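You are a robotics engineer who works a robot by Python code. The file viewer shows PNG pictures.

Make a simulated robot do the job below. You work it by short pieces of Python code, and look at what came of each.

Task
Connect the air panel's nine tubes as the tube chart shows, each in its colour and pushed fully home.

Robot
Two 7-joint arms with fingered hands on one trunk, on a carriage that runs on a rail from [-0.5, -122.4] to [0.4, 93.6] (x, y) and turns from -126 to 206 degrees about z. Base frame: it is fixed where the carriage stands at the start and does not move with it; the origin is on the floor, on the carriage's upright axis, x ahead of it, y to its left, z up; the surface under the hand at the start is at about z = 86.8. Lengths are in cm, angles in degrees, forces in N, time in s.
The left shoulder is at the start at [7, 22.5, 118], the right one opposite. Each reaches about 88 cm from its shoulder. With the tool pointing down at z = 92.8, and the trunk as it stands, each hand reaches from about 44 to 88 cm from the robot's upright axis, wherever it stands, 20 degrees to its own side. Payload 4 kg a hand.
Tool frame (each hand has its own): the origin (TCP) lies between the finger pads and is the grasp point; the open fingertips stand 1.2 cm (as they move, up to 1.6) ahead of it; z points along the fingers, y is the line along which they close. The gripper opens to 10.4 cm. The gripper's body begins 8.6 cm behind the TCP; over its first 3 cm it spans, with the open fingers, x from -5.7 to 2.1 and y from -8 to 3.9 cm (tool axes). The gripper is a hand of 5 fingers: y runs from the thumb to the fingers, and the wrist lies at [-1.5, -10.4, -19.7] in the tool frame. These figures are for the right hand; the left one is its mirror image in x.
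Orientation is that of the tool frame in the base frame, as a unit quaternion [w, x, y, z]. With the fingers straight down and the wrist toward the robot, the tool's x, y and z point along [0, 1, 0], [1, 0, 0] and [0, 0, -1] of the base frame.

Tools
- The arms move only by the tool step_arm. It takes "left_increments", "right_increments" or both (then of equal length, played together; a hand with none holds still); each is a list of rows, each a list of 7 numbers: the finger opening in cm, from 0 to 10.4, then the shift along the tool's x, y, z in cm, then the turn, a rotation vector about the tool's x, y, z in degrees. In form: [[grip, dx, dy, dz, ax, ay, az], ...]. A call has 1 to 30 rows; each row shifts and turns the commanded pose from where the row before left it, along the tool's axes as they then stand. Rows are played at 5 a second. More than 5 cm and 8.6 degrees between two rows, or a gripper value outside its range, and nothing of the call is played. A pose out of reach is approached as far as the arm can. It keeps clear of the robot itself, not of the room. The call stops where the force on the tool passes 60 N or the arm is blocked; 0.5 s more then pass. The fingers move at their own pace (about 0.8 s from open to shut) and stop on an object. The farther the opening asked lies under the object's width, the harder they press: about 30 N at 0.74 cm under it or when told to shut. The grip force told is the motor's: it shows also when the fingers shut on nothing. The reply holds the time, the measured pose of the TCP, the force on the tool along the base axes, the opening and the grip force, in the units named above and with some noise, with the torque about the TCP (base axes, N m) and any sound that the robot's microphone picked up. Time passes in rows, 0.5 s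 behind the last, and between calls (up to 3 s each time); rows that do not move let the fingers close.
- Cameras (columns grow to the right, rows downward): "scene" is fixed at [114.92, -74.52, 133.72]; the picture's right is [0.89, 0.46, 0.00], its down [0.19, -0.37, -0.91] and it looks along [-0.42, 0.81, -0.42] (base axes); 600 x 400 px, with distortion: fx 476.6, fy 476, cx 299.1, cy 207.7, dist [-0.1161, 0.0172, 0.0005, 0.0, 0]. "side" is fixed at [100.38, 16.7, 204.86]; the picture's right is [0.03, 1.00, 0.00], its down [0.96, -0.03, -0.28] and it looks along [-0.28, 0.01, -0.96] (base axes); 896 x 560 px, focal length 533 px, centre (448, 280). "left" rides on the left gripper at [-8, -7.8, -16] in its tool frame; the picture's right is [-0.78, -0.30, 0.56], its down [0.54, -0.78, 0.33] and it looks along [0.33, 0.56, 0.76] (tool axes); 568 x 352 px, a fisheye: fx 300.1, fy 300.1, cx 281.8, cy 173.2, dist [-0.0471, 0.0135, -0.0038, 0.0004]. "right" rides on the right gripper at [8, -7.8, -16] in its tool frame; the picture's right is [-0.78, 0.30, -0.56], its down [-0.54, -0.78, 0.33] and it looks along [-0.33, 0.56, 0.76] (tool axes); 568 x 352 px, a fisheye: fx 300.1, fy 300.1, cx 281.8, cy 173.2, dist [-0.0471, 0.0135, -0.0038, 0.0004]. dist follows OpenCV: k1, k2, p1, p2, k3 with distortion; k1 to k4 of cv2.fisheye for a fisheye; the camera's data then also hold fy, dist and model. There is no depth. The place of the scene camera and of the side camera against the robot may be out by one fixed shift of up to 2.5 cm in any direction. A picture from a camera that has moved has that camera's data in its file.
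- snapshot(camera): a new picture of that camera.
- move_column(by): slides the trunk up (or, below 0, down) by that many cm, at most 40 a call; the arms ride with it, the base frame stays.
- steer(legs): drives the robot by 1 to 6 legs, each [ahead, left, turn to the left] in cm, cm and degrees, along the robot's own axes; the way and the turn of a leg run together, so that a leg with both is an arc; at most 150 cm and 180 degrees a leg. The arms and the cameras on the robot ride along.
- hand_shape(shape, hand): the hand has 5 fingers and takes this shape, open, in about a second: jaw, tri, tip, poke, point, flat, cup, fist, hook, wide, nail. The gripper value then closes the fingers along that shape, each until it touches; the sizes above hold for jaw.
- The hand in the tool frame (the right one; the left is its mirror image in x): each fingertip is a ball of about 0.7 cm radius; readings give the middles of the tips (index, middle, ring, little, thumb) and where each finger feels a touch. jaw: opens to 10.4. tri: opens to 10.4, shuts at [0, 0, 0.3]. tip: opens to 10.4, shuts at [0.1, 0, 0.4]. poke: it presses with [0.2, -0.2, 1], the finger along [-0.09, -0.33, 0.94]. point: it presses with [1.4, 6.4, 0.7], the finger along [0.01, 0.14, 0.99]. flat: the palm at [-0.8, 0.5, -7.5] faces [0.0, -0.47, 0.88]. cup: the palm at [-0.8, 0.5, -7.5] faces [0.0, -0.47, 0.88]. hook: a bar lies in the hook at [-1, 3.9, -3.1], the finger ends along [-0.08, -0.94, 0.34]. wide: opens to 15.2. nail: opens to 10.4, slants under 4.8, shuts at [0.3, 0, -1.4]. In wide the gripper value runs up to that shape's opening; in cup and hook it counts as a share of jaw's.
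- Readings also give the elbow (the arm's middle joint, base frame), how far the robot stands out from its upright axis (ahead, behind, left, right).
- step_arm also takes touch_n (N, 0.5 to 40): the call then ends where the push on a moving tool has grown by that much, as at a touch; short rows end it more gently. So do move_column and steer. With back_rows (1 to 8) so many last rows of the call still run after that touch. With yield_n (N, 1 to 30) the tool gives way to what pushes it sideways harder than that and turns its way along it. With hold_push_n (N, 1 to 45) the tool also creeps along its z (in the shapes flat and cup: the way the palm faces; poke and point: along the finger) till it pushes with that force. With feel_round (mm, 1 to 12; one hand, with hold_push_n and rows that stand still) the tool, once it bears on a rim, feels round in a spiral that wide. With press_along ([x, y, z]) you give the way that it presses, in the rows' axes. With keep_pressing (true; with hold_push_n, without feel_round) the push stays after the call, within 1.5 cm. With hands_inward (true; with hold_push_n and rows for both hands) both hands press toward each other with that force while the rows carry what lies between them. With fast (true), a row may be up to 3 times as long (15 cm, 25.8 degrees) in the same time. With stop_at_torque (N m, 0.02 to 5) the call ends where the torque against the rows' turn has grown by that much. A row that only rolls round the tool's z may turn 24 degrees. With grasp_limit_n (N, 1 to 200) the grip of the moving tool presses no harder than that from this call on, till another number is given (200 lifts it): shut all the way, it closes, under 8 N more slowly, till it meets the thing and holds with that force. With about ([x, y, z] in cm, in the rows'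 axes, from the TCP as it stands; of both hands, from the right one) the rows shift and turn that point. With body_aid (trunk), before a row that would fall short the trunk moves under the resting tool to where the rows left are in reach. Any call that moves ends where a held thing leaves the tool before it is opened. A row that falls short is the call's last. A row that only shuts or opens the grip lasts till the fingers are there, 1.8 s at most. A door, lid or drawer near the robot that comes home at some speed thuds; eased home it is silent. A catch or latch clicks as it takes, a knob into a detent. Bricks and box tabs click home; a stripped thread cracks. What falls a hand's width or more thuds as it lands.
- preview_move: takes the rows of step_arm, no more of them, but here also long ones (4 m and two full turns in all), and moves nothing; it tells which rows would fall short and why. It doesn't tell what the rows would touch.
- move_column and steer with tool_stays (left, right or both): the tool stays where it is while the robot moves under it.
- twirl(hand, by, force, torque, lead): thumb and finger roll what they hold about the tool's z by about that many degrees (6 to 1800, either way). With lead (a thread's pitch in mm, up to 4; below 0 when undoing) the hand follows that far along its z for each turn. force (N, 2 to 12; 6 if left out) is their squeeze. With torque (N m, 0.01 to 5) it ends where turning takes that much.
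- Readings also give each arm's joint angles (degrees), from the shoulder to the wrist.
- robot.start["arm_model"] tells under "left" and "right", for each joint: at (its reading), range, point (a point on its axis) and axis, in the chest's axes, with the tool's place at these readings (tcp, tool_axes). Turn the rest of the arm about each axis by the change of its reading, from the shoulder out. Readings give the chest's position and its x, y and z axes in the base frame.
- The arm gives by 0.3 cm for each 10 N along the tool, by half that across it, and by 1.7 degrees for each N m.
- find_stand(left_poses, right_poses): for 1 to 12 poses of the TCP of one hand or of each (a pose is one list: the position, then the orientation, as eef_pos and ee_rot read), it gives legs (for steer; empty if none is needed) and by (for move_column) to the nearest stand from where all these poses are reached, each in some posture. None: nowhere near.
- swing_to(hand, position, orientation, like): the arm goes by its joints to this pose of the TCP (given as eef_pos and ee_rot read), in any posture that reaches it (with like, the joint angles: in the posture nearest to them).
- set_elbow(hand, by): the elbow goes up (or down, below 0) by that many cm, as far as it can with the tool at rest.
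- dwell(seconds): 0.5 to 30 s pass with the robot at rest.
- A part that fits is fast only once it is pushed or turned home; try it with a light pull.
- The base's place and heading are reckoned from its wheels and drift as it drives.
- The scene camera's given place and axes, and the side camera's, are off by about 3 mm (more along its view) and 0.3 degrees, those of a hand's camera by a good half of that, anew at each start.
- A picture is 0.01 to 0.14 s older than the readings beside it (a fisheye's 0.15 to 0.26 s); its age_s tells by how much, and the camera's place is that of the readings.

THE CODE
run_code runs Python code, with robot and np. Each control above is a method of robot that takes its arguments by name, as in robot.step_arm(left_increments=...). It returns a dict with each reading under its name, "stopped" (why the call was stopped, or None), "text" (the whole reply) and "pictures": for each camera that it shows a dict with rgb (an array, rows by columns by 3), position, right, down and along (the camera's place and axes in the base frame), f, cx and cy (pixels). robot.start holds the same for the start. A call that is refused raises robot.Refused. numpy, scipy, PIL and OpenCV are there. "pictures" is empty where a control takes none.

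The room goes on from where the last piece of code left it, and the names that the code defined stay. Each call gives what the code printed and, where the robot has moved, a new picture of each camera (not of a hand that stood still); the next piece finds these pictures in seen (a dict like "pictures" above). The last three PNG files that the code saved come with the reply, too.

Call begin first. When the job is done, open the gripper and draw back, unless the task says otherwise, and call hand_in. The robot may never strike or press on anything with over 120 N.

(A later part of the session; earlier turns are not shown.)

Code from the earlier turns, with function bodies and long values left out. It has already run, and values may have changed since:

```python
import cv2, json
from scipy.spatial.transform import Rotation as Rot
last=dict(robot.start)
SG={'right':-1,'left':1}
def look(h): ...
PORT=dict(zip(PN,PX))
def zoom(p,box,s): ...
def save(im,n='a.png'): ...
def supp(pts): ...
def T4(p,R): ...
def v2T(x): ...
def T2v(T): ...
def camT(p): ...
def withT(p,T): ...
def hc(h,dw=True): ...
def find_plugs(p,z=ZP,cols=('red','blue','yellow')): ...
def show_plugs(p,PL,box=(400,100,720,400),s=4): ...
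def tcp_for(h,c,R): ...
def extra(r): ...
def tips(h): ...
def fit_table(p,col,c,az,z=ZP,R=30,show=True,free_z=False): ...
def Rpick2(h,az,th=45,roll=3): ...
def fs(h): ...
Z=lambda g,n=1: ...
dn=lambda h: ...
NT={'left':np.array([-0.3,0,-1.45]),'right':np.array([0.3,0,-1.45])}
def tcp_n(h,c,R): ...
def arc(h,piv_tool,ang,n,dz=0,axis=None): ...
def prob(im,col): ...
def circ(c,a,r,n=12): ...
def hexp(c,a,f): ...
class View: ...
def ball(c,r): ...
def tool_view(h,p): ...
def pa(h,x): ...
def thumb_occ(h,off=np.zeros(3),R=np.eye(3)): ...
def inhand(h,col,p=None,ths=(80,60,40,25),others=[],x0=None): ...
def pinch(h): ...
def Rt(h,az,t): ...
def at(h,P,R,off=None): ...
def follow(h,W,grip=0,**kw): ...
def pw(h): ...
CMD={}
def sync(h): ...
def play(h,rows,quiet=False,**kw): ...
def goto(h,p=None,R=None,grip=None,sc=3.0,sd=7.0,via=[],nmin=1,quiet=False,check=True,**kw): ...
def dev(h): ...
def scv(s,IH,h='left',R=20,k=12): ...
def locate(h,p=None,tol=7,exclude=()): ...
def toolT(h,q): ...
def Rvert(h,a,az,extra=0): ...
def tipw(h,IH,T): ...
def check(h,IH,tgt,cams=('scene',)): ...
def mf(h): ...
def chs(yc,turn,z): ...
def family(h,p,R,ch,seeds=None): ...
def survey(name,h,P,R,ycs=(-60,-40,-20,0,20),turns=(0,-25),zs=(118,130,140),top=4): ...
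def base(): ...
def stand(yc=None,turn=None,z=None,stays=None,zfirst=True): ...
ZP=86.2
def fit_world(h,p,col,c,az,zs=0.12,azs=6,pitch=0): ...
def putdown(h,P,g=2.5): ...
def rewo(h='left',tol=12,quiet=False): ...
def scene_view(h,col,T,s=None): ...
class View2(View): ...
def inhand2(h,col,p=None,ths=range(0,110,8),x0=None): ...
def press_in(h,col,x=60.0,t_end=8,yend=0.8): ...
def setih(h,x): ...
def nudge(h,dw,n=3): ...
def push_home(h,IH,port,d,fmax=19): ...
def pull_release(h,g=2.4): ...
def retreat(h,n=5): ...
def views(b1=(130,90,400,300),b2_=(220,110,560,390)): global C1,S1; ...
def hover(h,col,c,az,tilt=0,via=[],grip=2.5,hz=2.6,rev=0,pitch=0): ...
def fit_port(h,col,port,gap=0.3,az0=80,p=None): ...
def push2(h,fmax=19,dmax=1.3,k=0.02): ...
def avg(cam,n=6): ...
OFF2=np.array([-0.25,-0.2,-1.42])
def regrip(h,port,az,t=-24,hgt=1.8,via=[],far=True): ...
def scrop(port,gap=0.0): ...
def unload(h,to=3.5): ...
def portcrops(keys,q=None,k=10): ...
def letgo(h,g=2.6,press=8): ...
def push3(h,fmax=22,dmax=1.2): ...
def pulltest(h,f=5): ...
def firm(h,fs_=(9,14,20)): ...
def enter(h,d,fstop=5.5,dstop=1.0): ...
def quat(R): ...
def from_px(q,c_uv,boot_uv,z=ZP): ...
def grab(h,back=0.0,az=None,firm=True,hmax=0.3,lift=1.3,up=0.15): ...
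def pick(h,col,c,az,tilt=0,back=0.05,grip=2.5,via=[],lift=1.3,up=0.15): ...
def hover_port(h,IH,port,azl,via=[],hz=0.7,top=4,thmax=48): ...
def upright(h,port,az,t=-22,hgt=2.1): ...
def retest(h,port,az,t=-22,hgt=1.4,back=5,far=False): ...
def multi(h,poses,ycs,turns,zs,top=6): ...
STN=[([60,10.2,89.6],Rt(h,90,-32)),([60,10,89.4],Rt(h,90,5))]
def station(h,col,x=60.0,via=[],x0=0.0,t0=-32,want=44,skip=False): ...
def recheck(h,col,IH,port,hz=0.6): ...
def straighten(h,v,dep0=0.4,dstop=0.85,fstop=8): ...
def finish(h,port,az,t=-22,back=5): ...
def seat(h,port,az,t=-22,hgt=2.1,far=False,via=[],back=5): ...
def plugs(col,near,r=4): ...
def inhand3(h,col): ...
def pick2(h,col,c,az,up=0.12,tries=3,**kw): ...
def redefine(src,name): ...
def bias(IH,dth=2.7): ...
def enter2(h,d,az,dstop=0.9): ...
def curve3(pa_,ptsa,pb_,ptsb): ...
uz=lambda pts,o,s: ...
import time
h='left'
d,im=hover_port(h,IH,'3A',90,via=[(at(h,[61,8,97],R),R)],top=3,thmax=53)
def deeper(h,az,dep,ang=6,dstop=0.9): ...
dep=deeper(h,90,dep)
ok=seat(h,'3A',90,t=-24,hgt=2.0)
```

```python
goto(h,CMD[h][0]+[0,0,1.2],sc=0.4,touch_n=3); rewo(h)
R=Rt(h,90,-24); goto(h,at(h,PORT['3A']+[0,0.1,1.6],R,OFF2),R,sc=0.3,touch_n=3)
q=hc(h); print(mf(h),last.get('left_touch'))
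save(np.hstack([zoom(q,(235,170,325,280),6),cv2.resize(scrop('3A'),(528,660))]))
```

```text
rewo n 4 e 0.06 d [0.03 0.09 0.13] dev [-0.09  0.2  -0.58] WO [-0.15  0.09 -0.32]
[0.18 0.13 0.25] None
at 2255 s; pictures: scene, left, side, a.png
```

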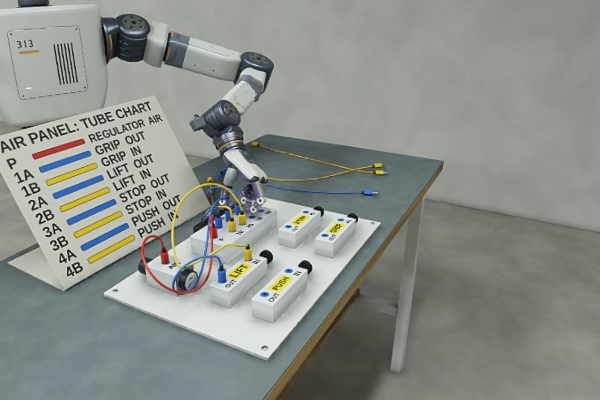

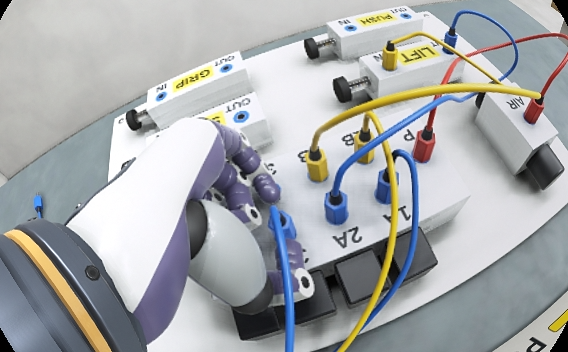

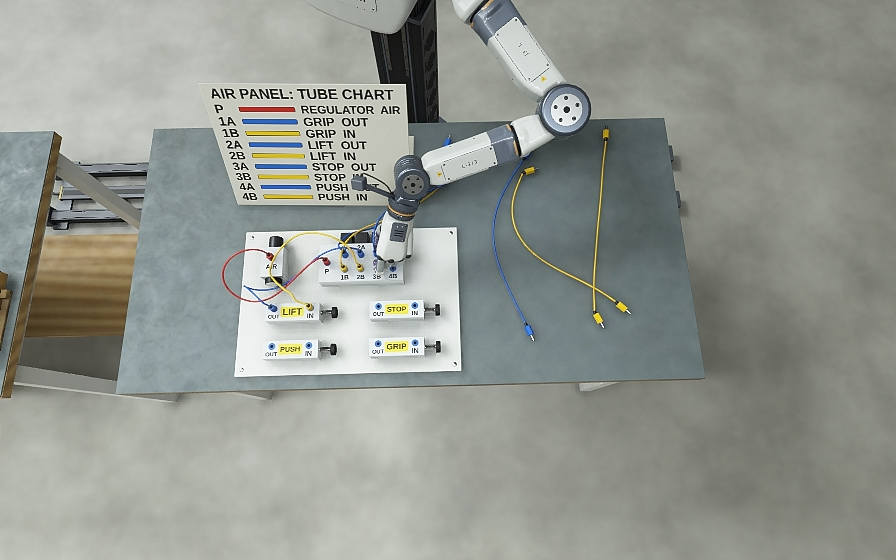

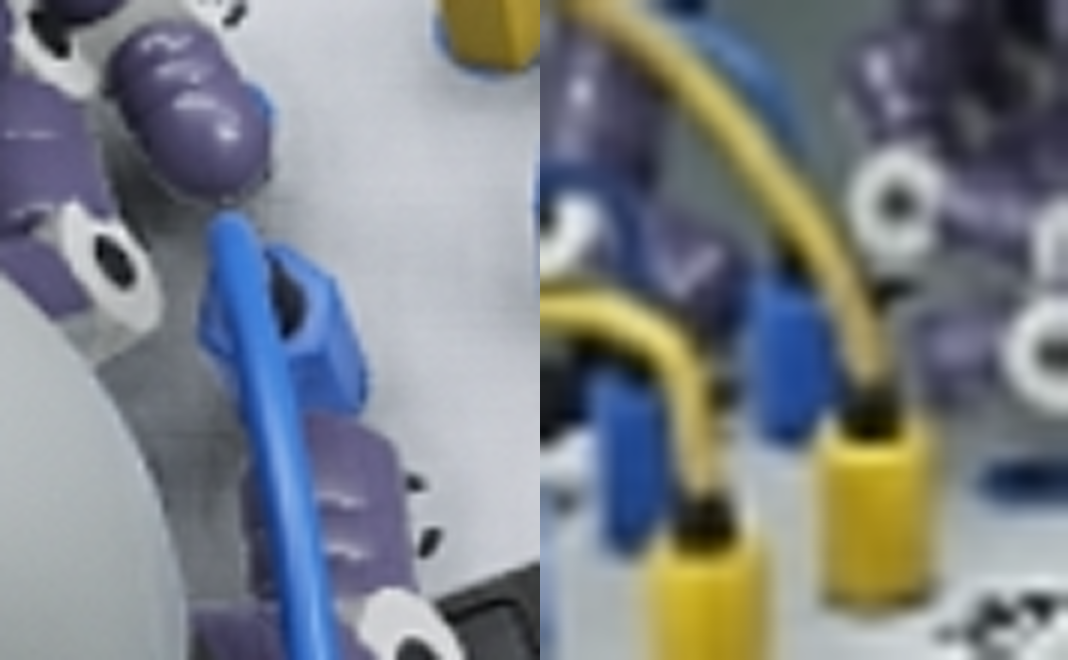

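```python
play(h,Z(0,6),grasp_limit_n=5,quiet=True); print(' shut',mf(h),last[h+'_grip_width'],last.get(h+'_touch'))
ok=firm(h,(9,14)); ims=[zoom(look(h),(235,170,325,280),4)]
if ok and last[h+'_grip_width']>0.35:
    ok=firm(h,(19,))
    fast=pulltest(h); print('FAST',fast); ims.append(scrop('3A'))
    if fast: letgo(h,press=10); retreat(h,5); ims.append(scrop('3A'))
save(np.hstack(ims))
```

```text
shut [0.25 1.2  0.08] 0.75 [[-0.25, 0.31, -1.17], None, None, None, [-0.33, -1.0, -1.53]]
 firm ['9N w0.63 F[-2.   0.6  1. ]', '14N w0.51 F[-0.4  0.8  0.2]'] [[-0.28, 0.37, -0.89], None, None, None, [-0.13, -0.9, -1.17]]
 firm ['19N w0.52 F[ 0.6 -0.2  0.6]'] [[-0.18, 0.4, -0.77], None, None, None, [-0.16, -0.92, -1.09]]
 pull 0.00:0.2 0.03:-1.5 0.07:-4.5 0.11:-6.7 w 0.41
FAST True
 retreat [0.1, 0.0, -0.6] None
at 2279 s; pictures: scene, left, side, a.png
```

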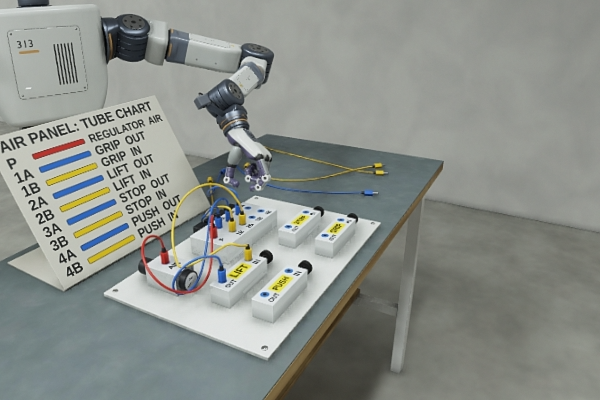

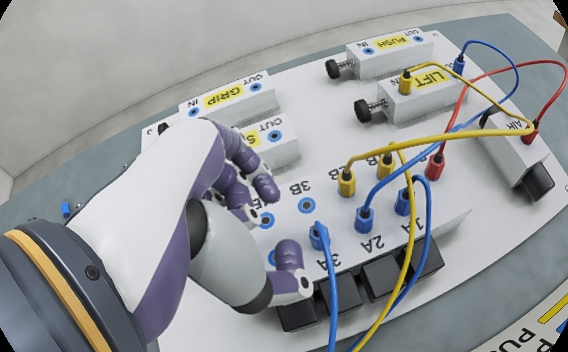

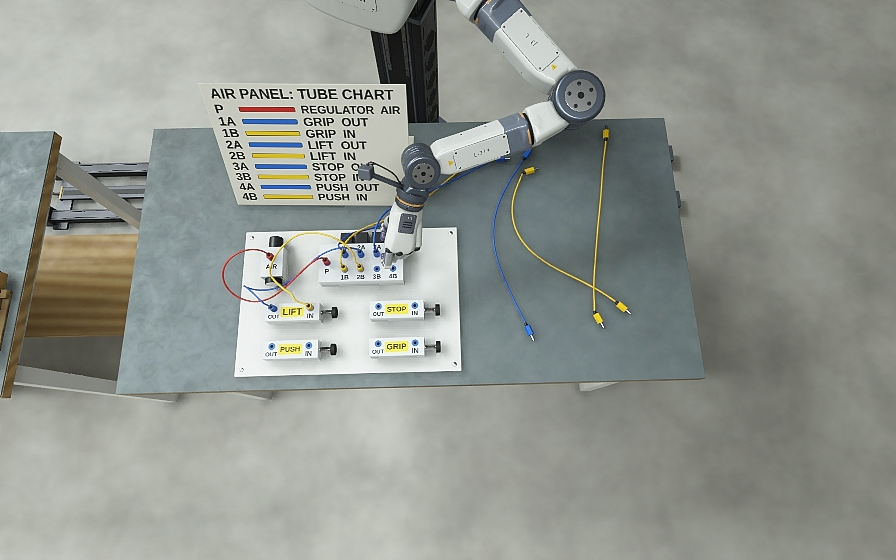

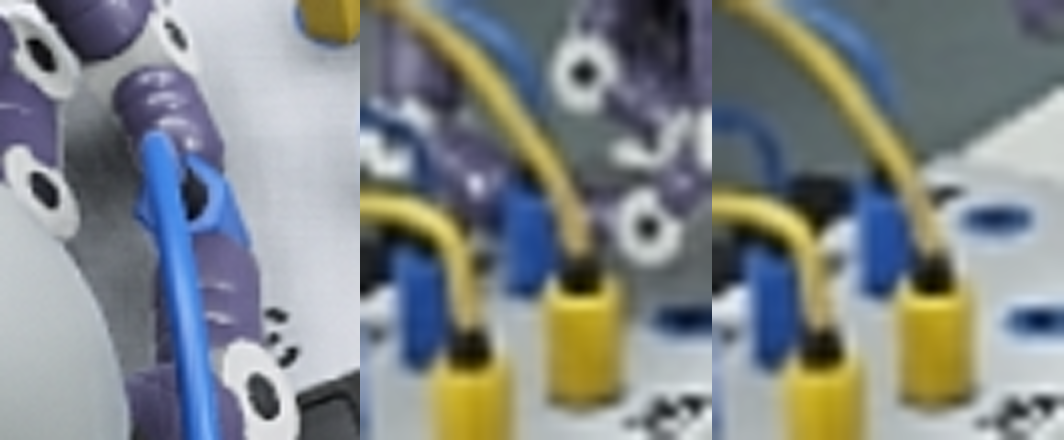

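```python
goto(h,CMD[h][0]+[2,3,6],sc=1.5,touch_n=3)
R=Rt(h,100,0)
goto(h,at(h,[52,34,102],R),R,sc=2.5)
q=hc(h); save(cv2.resize(q['rgb'],None,fx=2,fy=2,interpolation=cv2.INTER_CUBIC),'c.png'); views(b2_=(340,100,660,390))
```

```text
at 2286 s; pictures: scene, left, side, c.png, a.png, b.png
```

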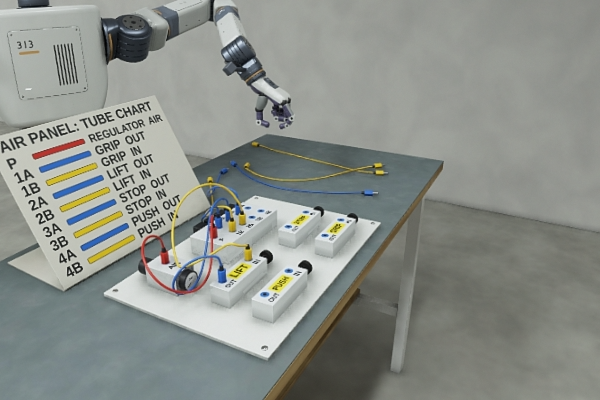

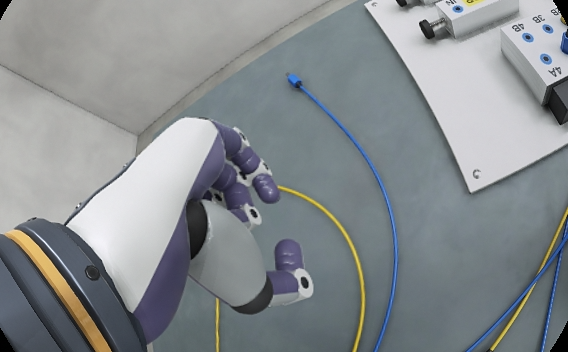

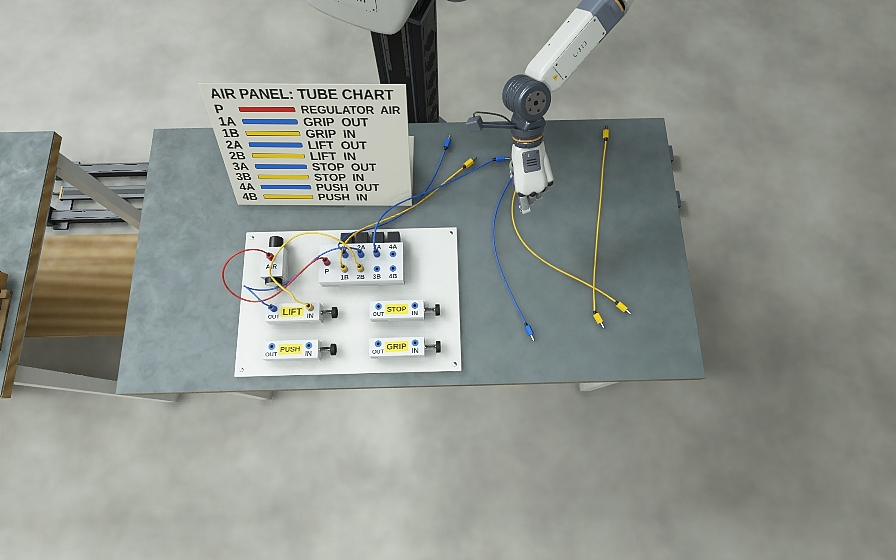

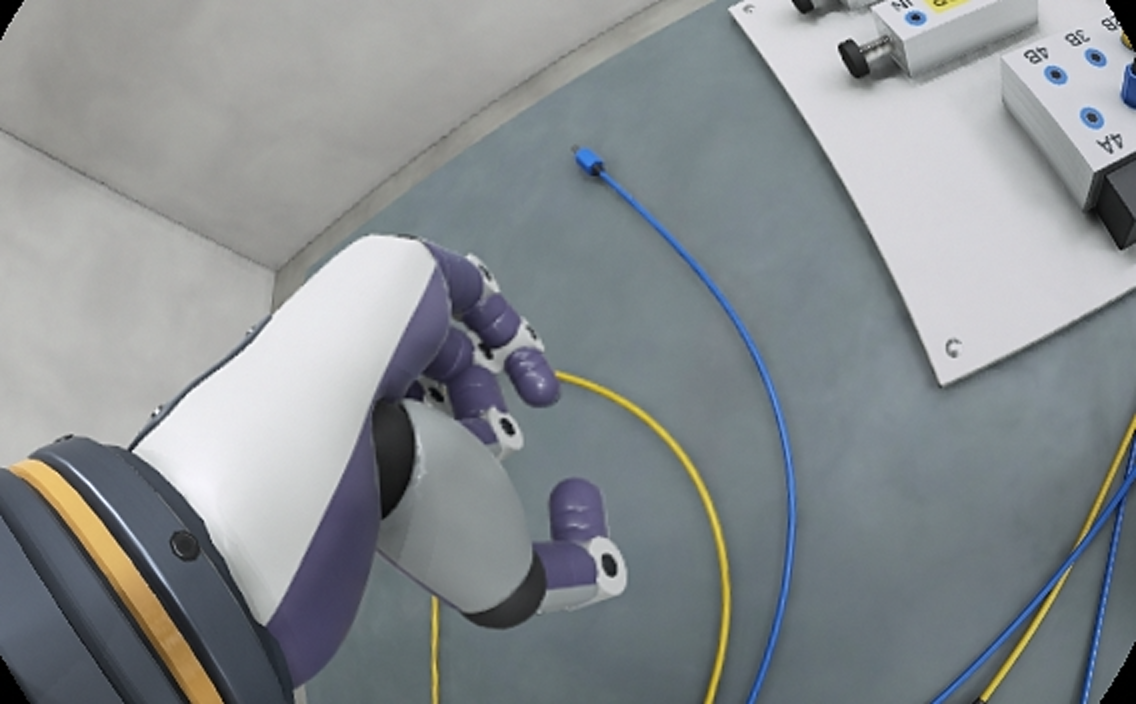

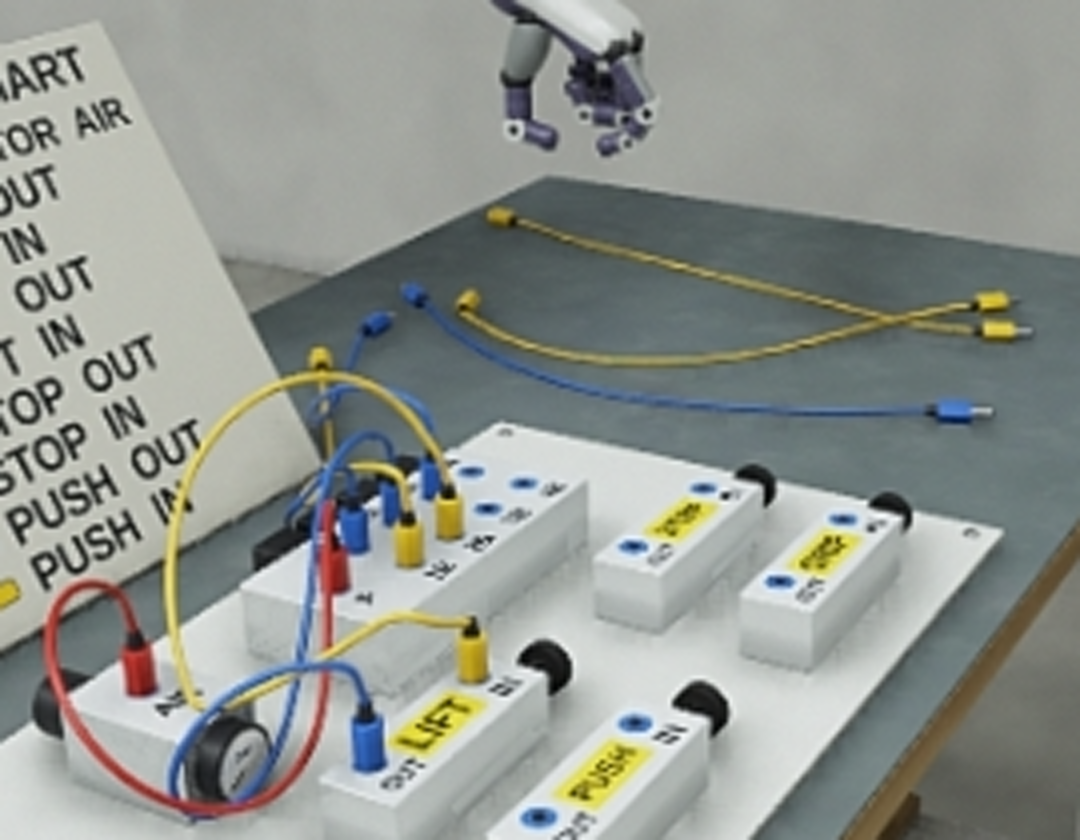

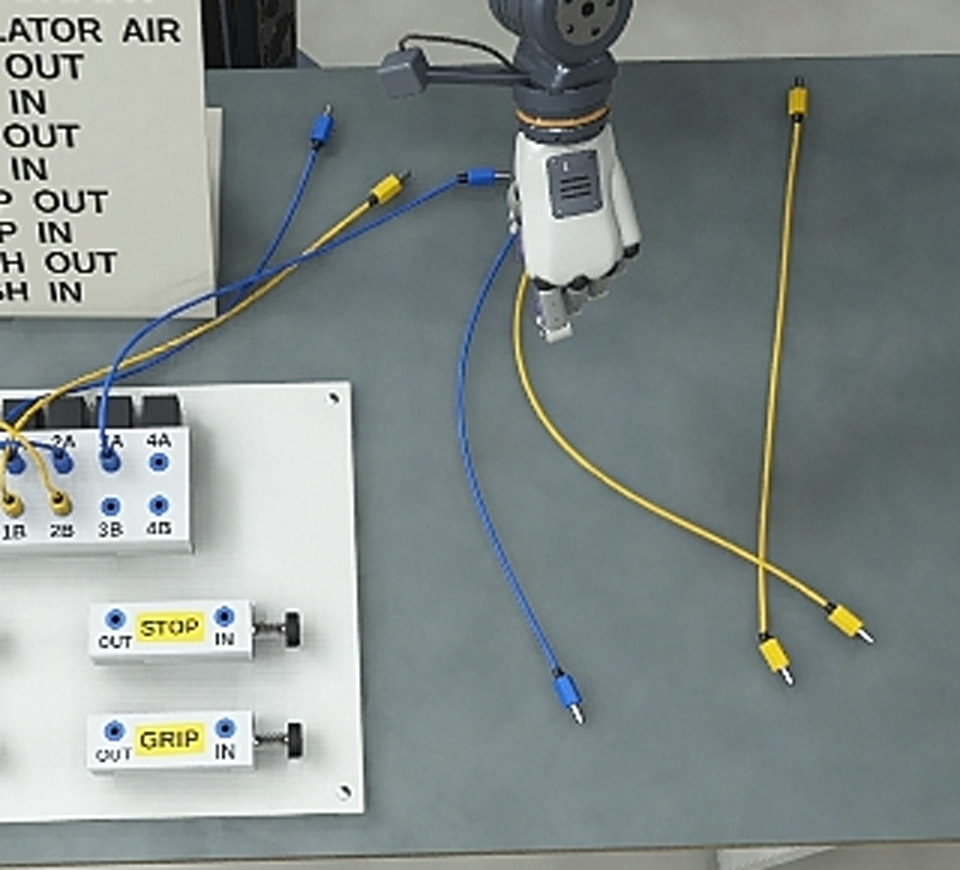

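```python
pl=plugs('blue',(35.5,33),4)
print(len(STN))
c=pl[0]['c']; az=pl[0]['az']
R=Rt(h,az,0); PKP=[(at(h,c+[0,0,7],R),R),(at(h,c,R),R)]
def portposes(port,az):
    R=Rt(h,az,-50); R2=Rt(h,az,-24)
    return [(at(h,PORT[port]+[0,0,6],R),R),(at(h,PORT[port]+[0,0,1.5],R),R),(at(h,PORT[port]+[0,0,1.2],R2),R2)]
t0=time.time()
multi(h,PKP+STN+portposes('SO',60),[-14,-8,-2,4],[-25],[126,130,134]); print(time.time()-t0)
```

```text
{'col': 'blue', 'c': array([35.34, 32.74, 86.25]), 'az': 106, 'q': np.float64(1.4), 'A': 56}
2
   (13, -8, -25, 130, [(13, 10.9), (17, 12.4), (41, 9.7), (32, 7.2), (43, 5.4), (32, 5.9), (62, 6.7)])
   (11, -2, -25, 134, [(11, 10.9), (21, 12.4), (44, 9.7), (38, 7.3), (44, 9.6), (30, 9.7), (57, 10.8)])
   (10.4, -14, -25, 126, [(16, 10.9), (19, 12.4), (40, 9.8), (29, 6.7), (27, 3.7), (30, 1.3), (41, 4.3)])
   (8, -8, -25, 126, [(8, 10.9), (16, 12.4), (36, 9.8), (28, 7.0), (44, 4.3), (32, 5.5), (50, 6.8)])
   (7, -14, -25, 130, [(20, 10.9), (7, 12.4), (45, 9.7), (33, 7.0), (30, 5.0), (16, 2.2), (38, 6.1)])
   (5, -2, -25, 130, [(5, 10.9), (15, 12.4), (38, 9.7), (33, 7.3), (52, 7.1), (43, 7.3), (63, 9.8)])
2.160731792449951
at 2286 s; pictures: none, as the robot has not moved
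```

```python
def portposes(port,az):
    R=Rt(h,az,-50); R2=Rt(h,az,-24)
    return [(PORT[port]+[0,0,6],R),(PORT[port]+[0,0,1.8],R),(PORT[port]+[0,0,1.2],R2)]
stand(-8,-25,132,stays='left')
IH=pick2(h,'blue',np.r_[c[:2],ZP],95,up=0.08)
```

```text
stand [ -0.    -7.79 -24.6 ] [  0.03  -7.85 131.95] clear (18.0, 27.6) (33.5, 46.7) elbow [19.06, 42.03, 141.97]
{'err': 0.043, 'lim': 2, 'chart': 11.6, 'table': 12.9, 'q': array([ 101.,  145., -145.,  118.,   25.,  -23.,   43.])}
Traceback (most recent call last):
  File "code199", line 5, in <module>
    IH=pick2(h,'blue',np.r_[c[:2],ZP],95,up=0.08)
  File "code154", line 4, in pick2
    I=pick(h,col,c,az,up=up,**kw); t=last.get(h+'_touch'); w=last[h+'_grip_width']
  File "code125", line 33, in pick
    im0=hover(h,col,c,az,tilt=tilt,grip=grip,via=via)
  File "code67", line 5, in hover
    if s['err']>0.03 or s['chart']<1: raise RuntimeError('unreachable')
                                      ^^^^^^^^^^^^^^^^^^^^^^^^^^^^^^^^^
RuntimeError: unreachable
at 2291 s; pictures: scene, right, side
```

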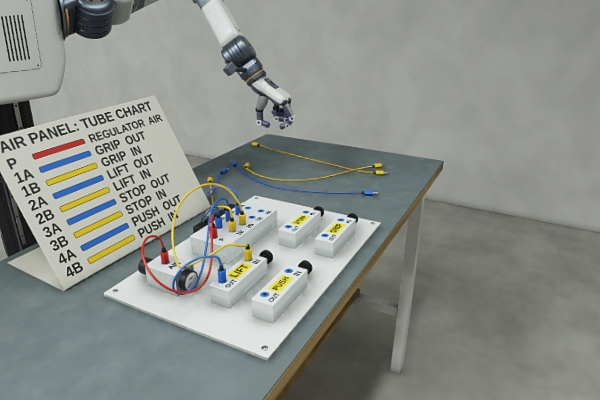

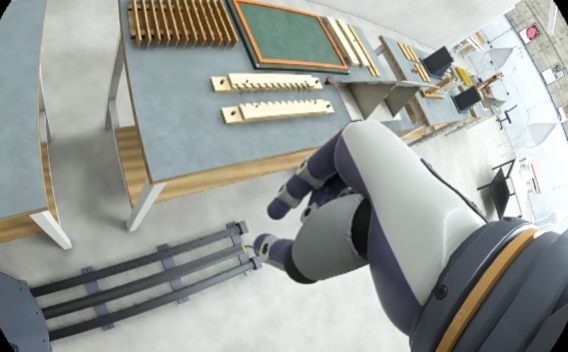

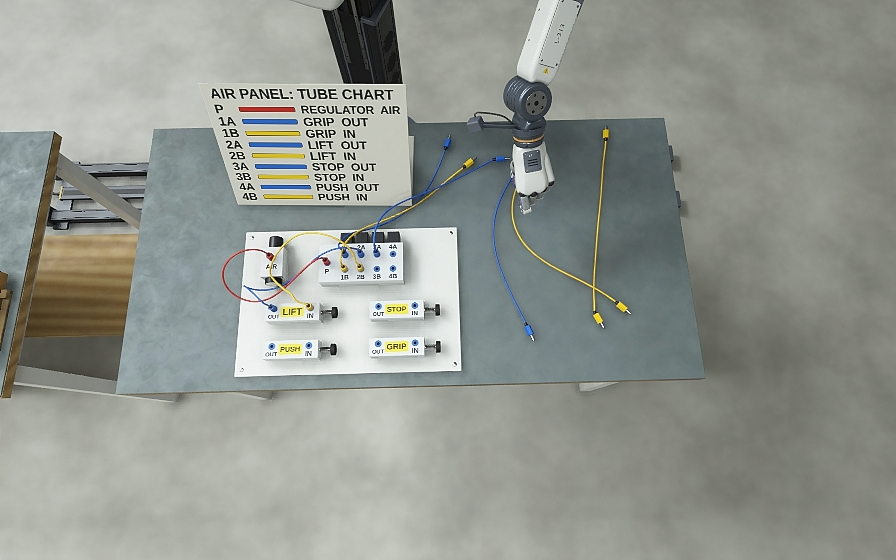

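```python
R=Rt(h,95,0)
for z in (93,86.3):
    f=family(h,at(h,[35.3,32.7,z],R),R,chs(-8,-25,132))
    for r in f[::max(1,len(f)//8)]: print(z,[np.round(x,0) if isinstance(x,np.ndarray) else round(float(x),1) for x in r])
print(last['left_joint_angles'] if 'left_joint_angles' in last else [k for k in last if 'left' in k])
print([j['range'] for j in robot.start['arm_model']['left']['joints']] if 'joints' in robot.start['arm_model']['left'] else robot.start['arm_model']['left'].keys())
```

```text
93 [5.5, 16.0, 12.2, 18.8, array([  46.,  119., -124.,  128.,  -42.,  -33.,  141.])]
93 [5.5, 16.0, 12.2, 18.8, array([  31.,  115., -116.,  128.,  -47.,  -38.,  151.])]
93 [4.2, 12.0, 12.2, 18.8, array([  72.,  132., -135.,  128.,  -14.,  -22.,  100.])]
93 [3.9, 12.0, 12.2, 18.8, array([  76.,  135., -135.,  128.,   -6.,  -22.,   90.])]
93 [1.5, 5.0, 12.2, 18.8, array([-61.,  11.,  54., 128.,  50., -49.,  -1.])]
86.3 [4.7, 14.0, 13.8, 12.1, array([  21.,  101., -112.,  118.,  -48.,  -48.,  158.])]
86.3 [4.7, 14.0, 13.8, 12.1, array([  21.,  101., -111.,  118.,  -48.,  -48.,  158.])]
86.3 [1.6, 5.0, 13.8, 12.1, array([  60.,  108., -142.,  118.,  -45.,  -38.,  145.])]
86.3 [1.5, 4.0, 13.8, 12.1, array([-62.,  15.,  43., 118.,  44., -37.,   2.])]
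86.3 [1.3, 4.0, 13.8, 12.1, array([  62.,  109., -143.,  118.,  -45.,  -38.,  144.])]
['left_eef_pos', 'left_ee_rot', 'left_ft_force', 'left_wrist_torque', 'left_grip_width', 'left_gripper_force', 'left_shape', 'left_fingertips', 'left_joint angles', 'left_elbow', 'trunk travel left (down, up)', "left joints allow a turn about the tool's z of", 'left hand out of reach, approached as far as the arm can', 'stopped in row 12 (left hand)', 'stopped in row 5 (left hand)', 'stopped in row 4 (left hand)', 'stopped in row 11 (left hand)', 'stopped in row 10 (left hand)', 'stopped in row 8 (left hand)', 'stopped in row 14 (left hand)', 'stopped in row 6 (left hand)', 'stopped in row 9 (left hand)', 'stopped in row 2 (left hand)', 'stopped in row 3 (left hand)', 'stopped in row 7 (left hand)', 'left_mean force']
dict_keys(['at', 'range', 'point', 'axis', 'slides', 'tcp', 'tool_axes'])
at 2291 s; pictures: none, as the robot has not moved
```

```python
print(last['left_joint angles'],robot.start['arm_model']['left']['range'])
for tl in (0,-10):
    R=Rt(h,100,tl); PKP=[(c+[0,0,6],R),(c,R)]
    print('tilt',tl); multi(h,PKP+STN,[-26,-20,-14,-8],[-25,-12,0],[124,128,132,136],top=6)
```

```text
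[46.2, 119.0, -88.9, 118.4, 38.2, -25.1, 79.1] [[-66.0, 170.0], [-23.0, 147.0], [-147.0, 147.0], [2.0, 144.0], [-164.0, 164.0], [-115.0, 115.0], [-172.0, 172.0]]
tilt 0
   (38.4, -26, -12, 136, [(44, 11.6), (54, 12.9), (41, 6.1), (55, 4.8)])
   (37.6, -20, 0, 136, [(38, 11.6), (47, 12.9), (68, 7.5), (55, 4.7)])
   (35.2, -26, -12, 132, [(37, 11.6), (47, 12.9), (65, 5.6), (49, 4.4)])
   (33, -26, -25, 132, [(33, 11.6), (33, 12.9), (56, 8.9), (44, 6.6)])
   (33, -20, 0, 132, [(33, 11.6), (41, 12.9), (67, 7.8), (54, 4.5)])
   (31, -26, -25, 128, [(31, 11.6), (32, 12.9), (50, 8.9), (39, 6.3)])
tilt -10
   (44, -20, -25, 136, [(46, 14.0), (52, 15.1), (61, 9.7), (44, 7.2)])
   (43, -20, -12, 136, [(43, 14.0), (43, 15.1), (66, 7.7), (51, 6.0)])
   (39, -20, -25, 132, [(39, 14.0), (49, 15.1), (55, 9.7), (39, 6.8)])
   (37.6, -20, 0, 136, [(44, 14.0), (53, 15.2), (68, 7.5), (55, 4.7)])
   (37, -20, -12, 132, [(37, 14.0), (47, 15.1), (59, 9.1), (45, 5.7)])
   (36.0, -20, 0, 132, [(39, 14.0), (46, 15.2), (67, 7.8), (54, 4.5)])
at 2291 s; pictures: none, as the robot has not moved
```

```python
print(last['right_eef_pos'],last['right_elbow'])
stand(-21,-25,133,stays='left')
print(last['right_eef_pos'],last['left_joint angles'])
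IH=pick2(h,'blue',np.r_[c[:2],ZP],95,up=0.08)
```

```text
[6.09, -73.96, 132.17] [-25.13, -57.53, 131.52]
stand [ -0.09 -20.87 -25.1 ] [ -0.13 -20.96 132.83] clear (18.0, 27.6) (35.5, 47.5) elbow [22.72, 26.83, 145.58]
[5.88, -87.01, 133.28] [26.8, 118.3, -88.4, 95.6, 47.3, 3.5, 74.3]
{'err': 0.001, 'lim': 2, 'chart': 11.6, 'table': 12.1, 'q': array([  91.,  132., -145.,   96.,   29.,    2.,   51.])}
plug [35.11 32.74 86.26] 95.8 roll -19 shift [-0.23  0.    0.06] [-0.01  0.01  0.08]
pressed [35.27 32.57 86.47] [[-0.63, 1.59, -0.75], None, None, None, None]
shut up -0.14 1.17 [[-0.44, 1.03, -1.14], None, None, None, [-0.27, -0.74, -1.38]]
 w [0.91, 0.76, 0.72] [[-0.27, 0.62, -1.46], None, None, None, [-0.43, -0.8, -1.39]]
 inhand [ 0.25 -0.1   0.1  96.04 -4.85 13.25]
 quality cz -1.48 n -0.1 w 0.72
at 2313 s; pictures: scene, right, left, side, a.png
```

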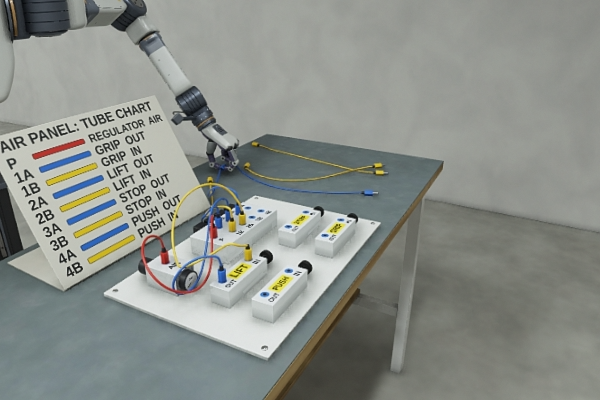

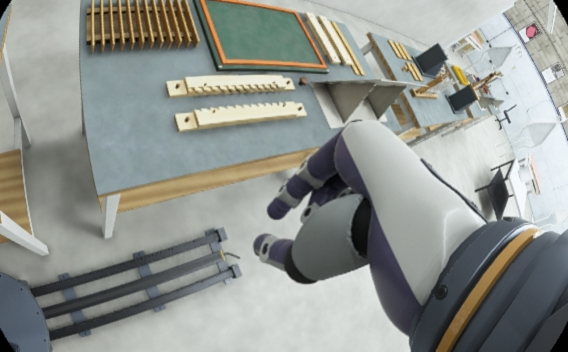

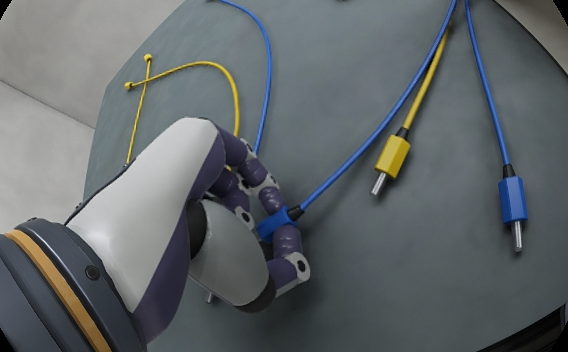

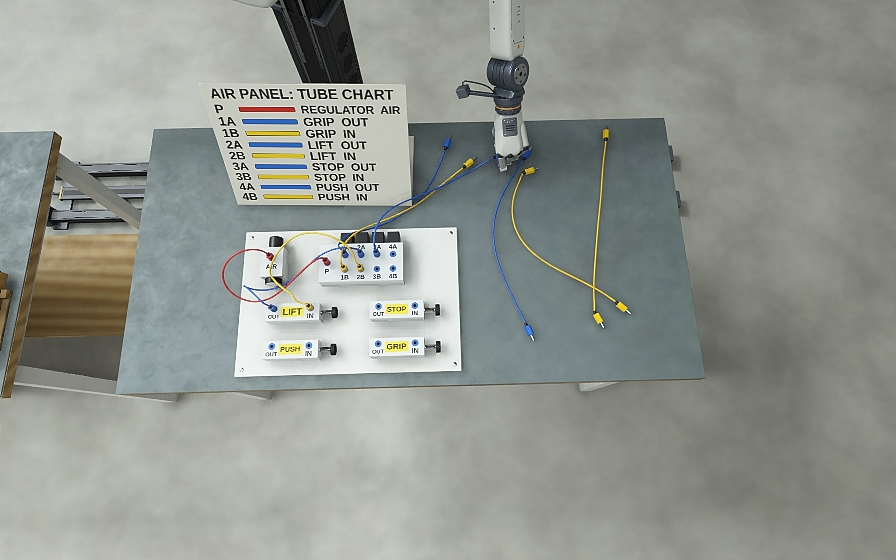

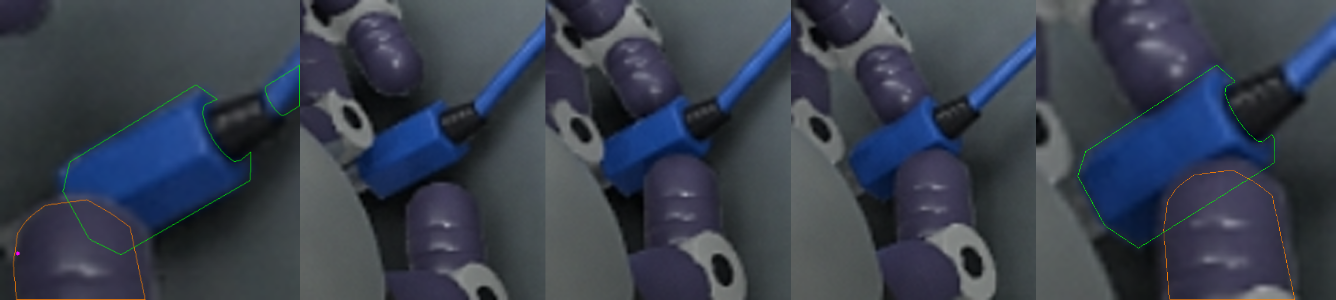

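```python
R=Rt(h,90,-15)
goto(h,at(h,[52,26,101],R),R,via=[(CMD[h][0]+[1,-1,5],CMD[h][1])],sc=2)
stand(-6,-25,130,stays='left')
R=Rt(h,90,-32)
goto(h,at(h,[60,16,101],R),R,sc=1.5)
print(last['left_grip_width'],last['left_touch'],last['left_joint angles'],last['left_elbow'])
views()
```

```text
stand [ -0.16  -5.79 -24.8 ] [ -0.03  -6.05 130.17] clear (15.4, 25.7) (32.7, 45.2) elbow [21.16, 43.44, 140.9]
0.67 [[-0.34, 0.57, -1.47], None, None, None, [-0.35, -0.82, -1.54]] [29.4, 100.0, -64.0, 112.5, 54.8, -9.2, 80.1] [28.63, 42.58, 134.09]
at 2324 s; pictures: scene, right, left, side, a.png, b.png
```

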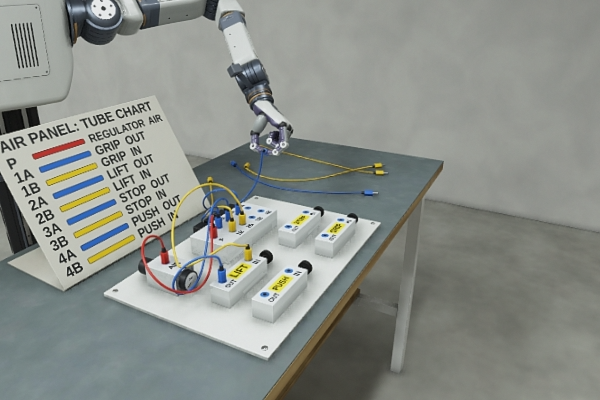

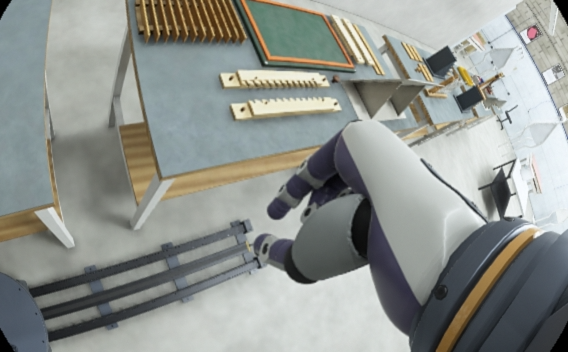

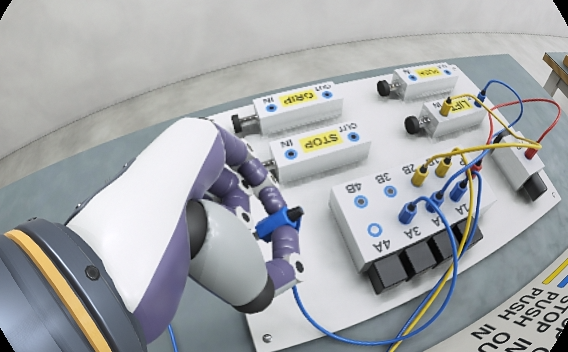

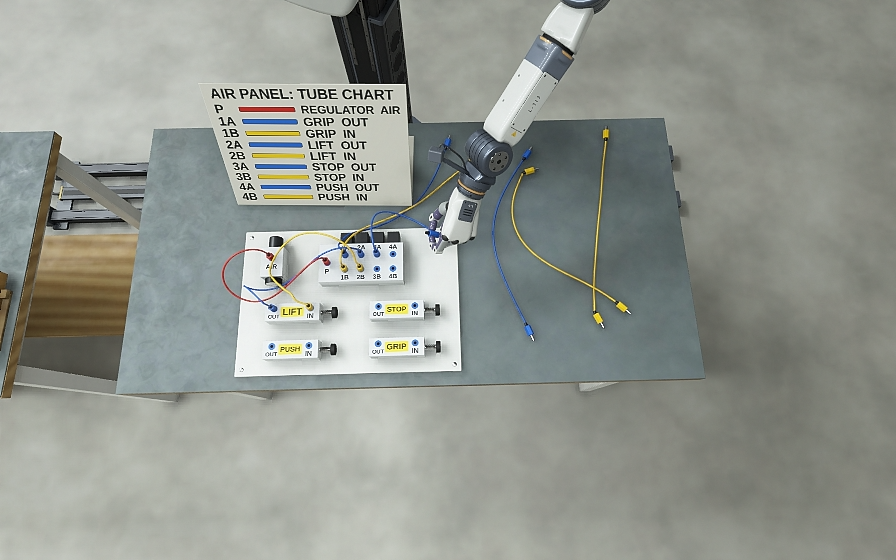

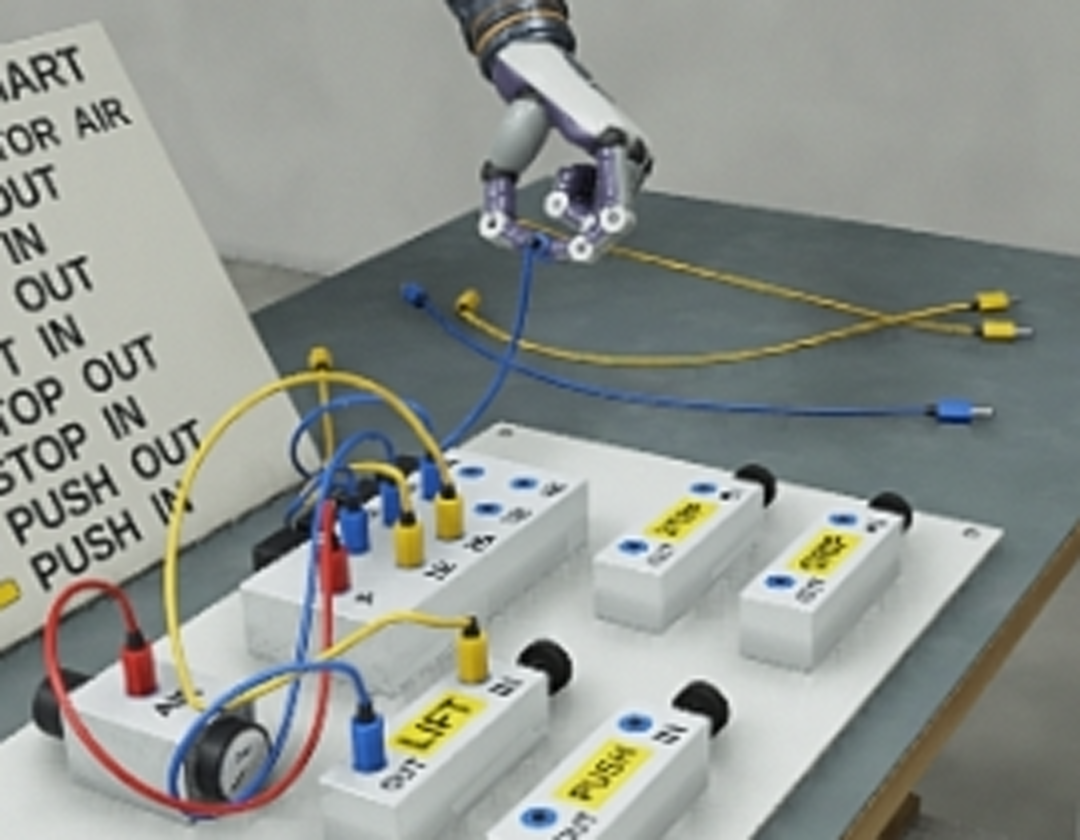

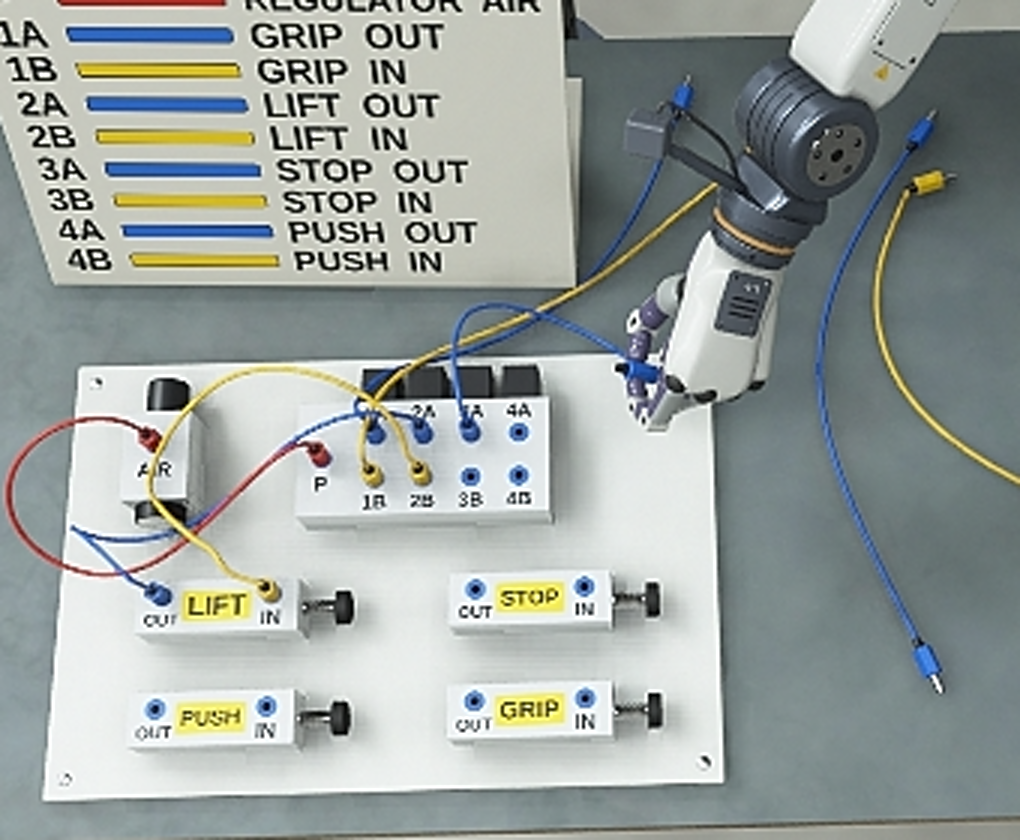

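```python
R=Rt(h,90,-5)
goto(h,at(h,[53,30,91],R),R,via=[(at(h,[57,25,98],Rt(h,90,-15)),Rt(h,90,-15))],sc=1.5)
R=Rt(h,85,-5)
goto(h,at(h,[51,33,88.6],R),R,sc=1)
print(last['left_grip_width'],last['left_touch'],last['left_ft_force'])
views()
```

```text
0.7 [[-0.32, 0.43, -1.36], None, None, None, [-0.46, -0.81, -1.51]] [0.4, -0.3, -0.1]
at 2329 s; pictures: scene, left, side, a.png, b.png
```

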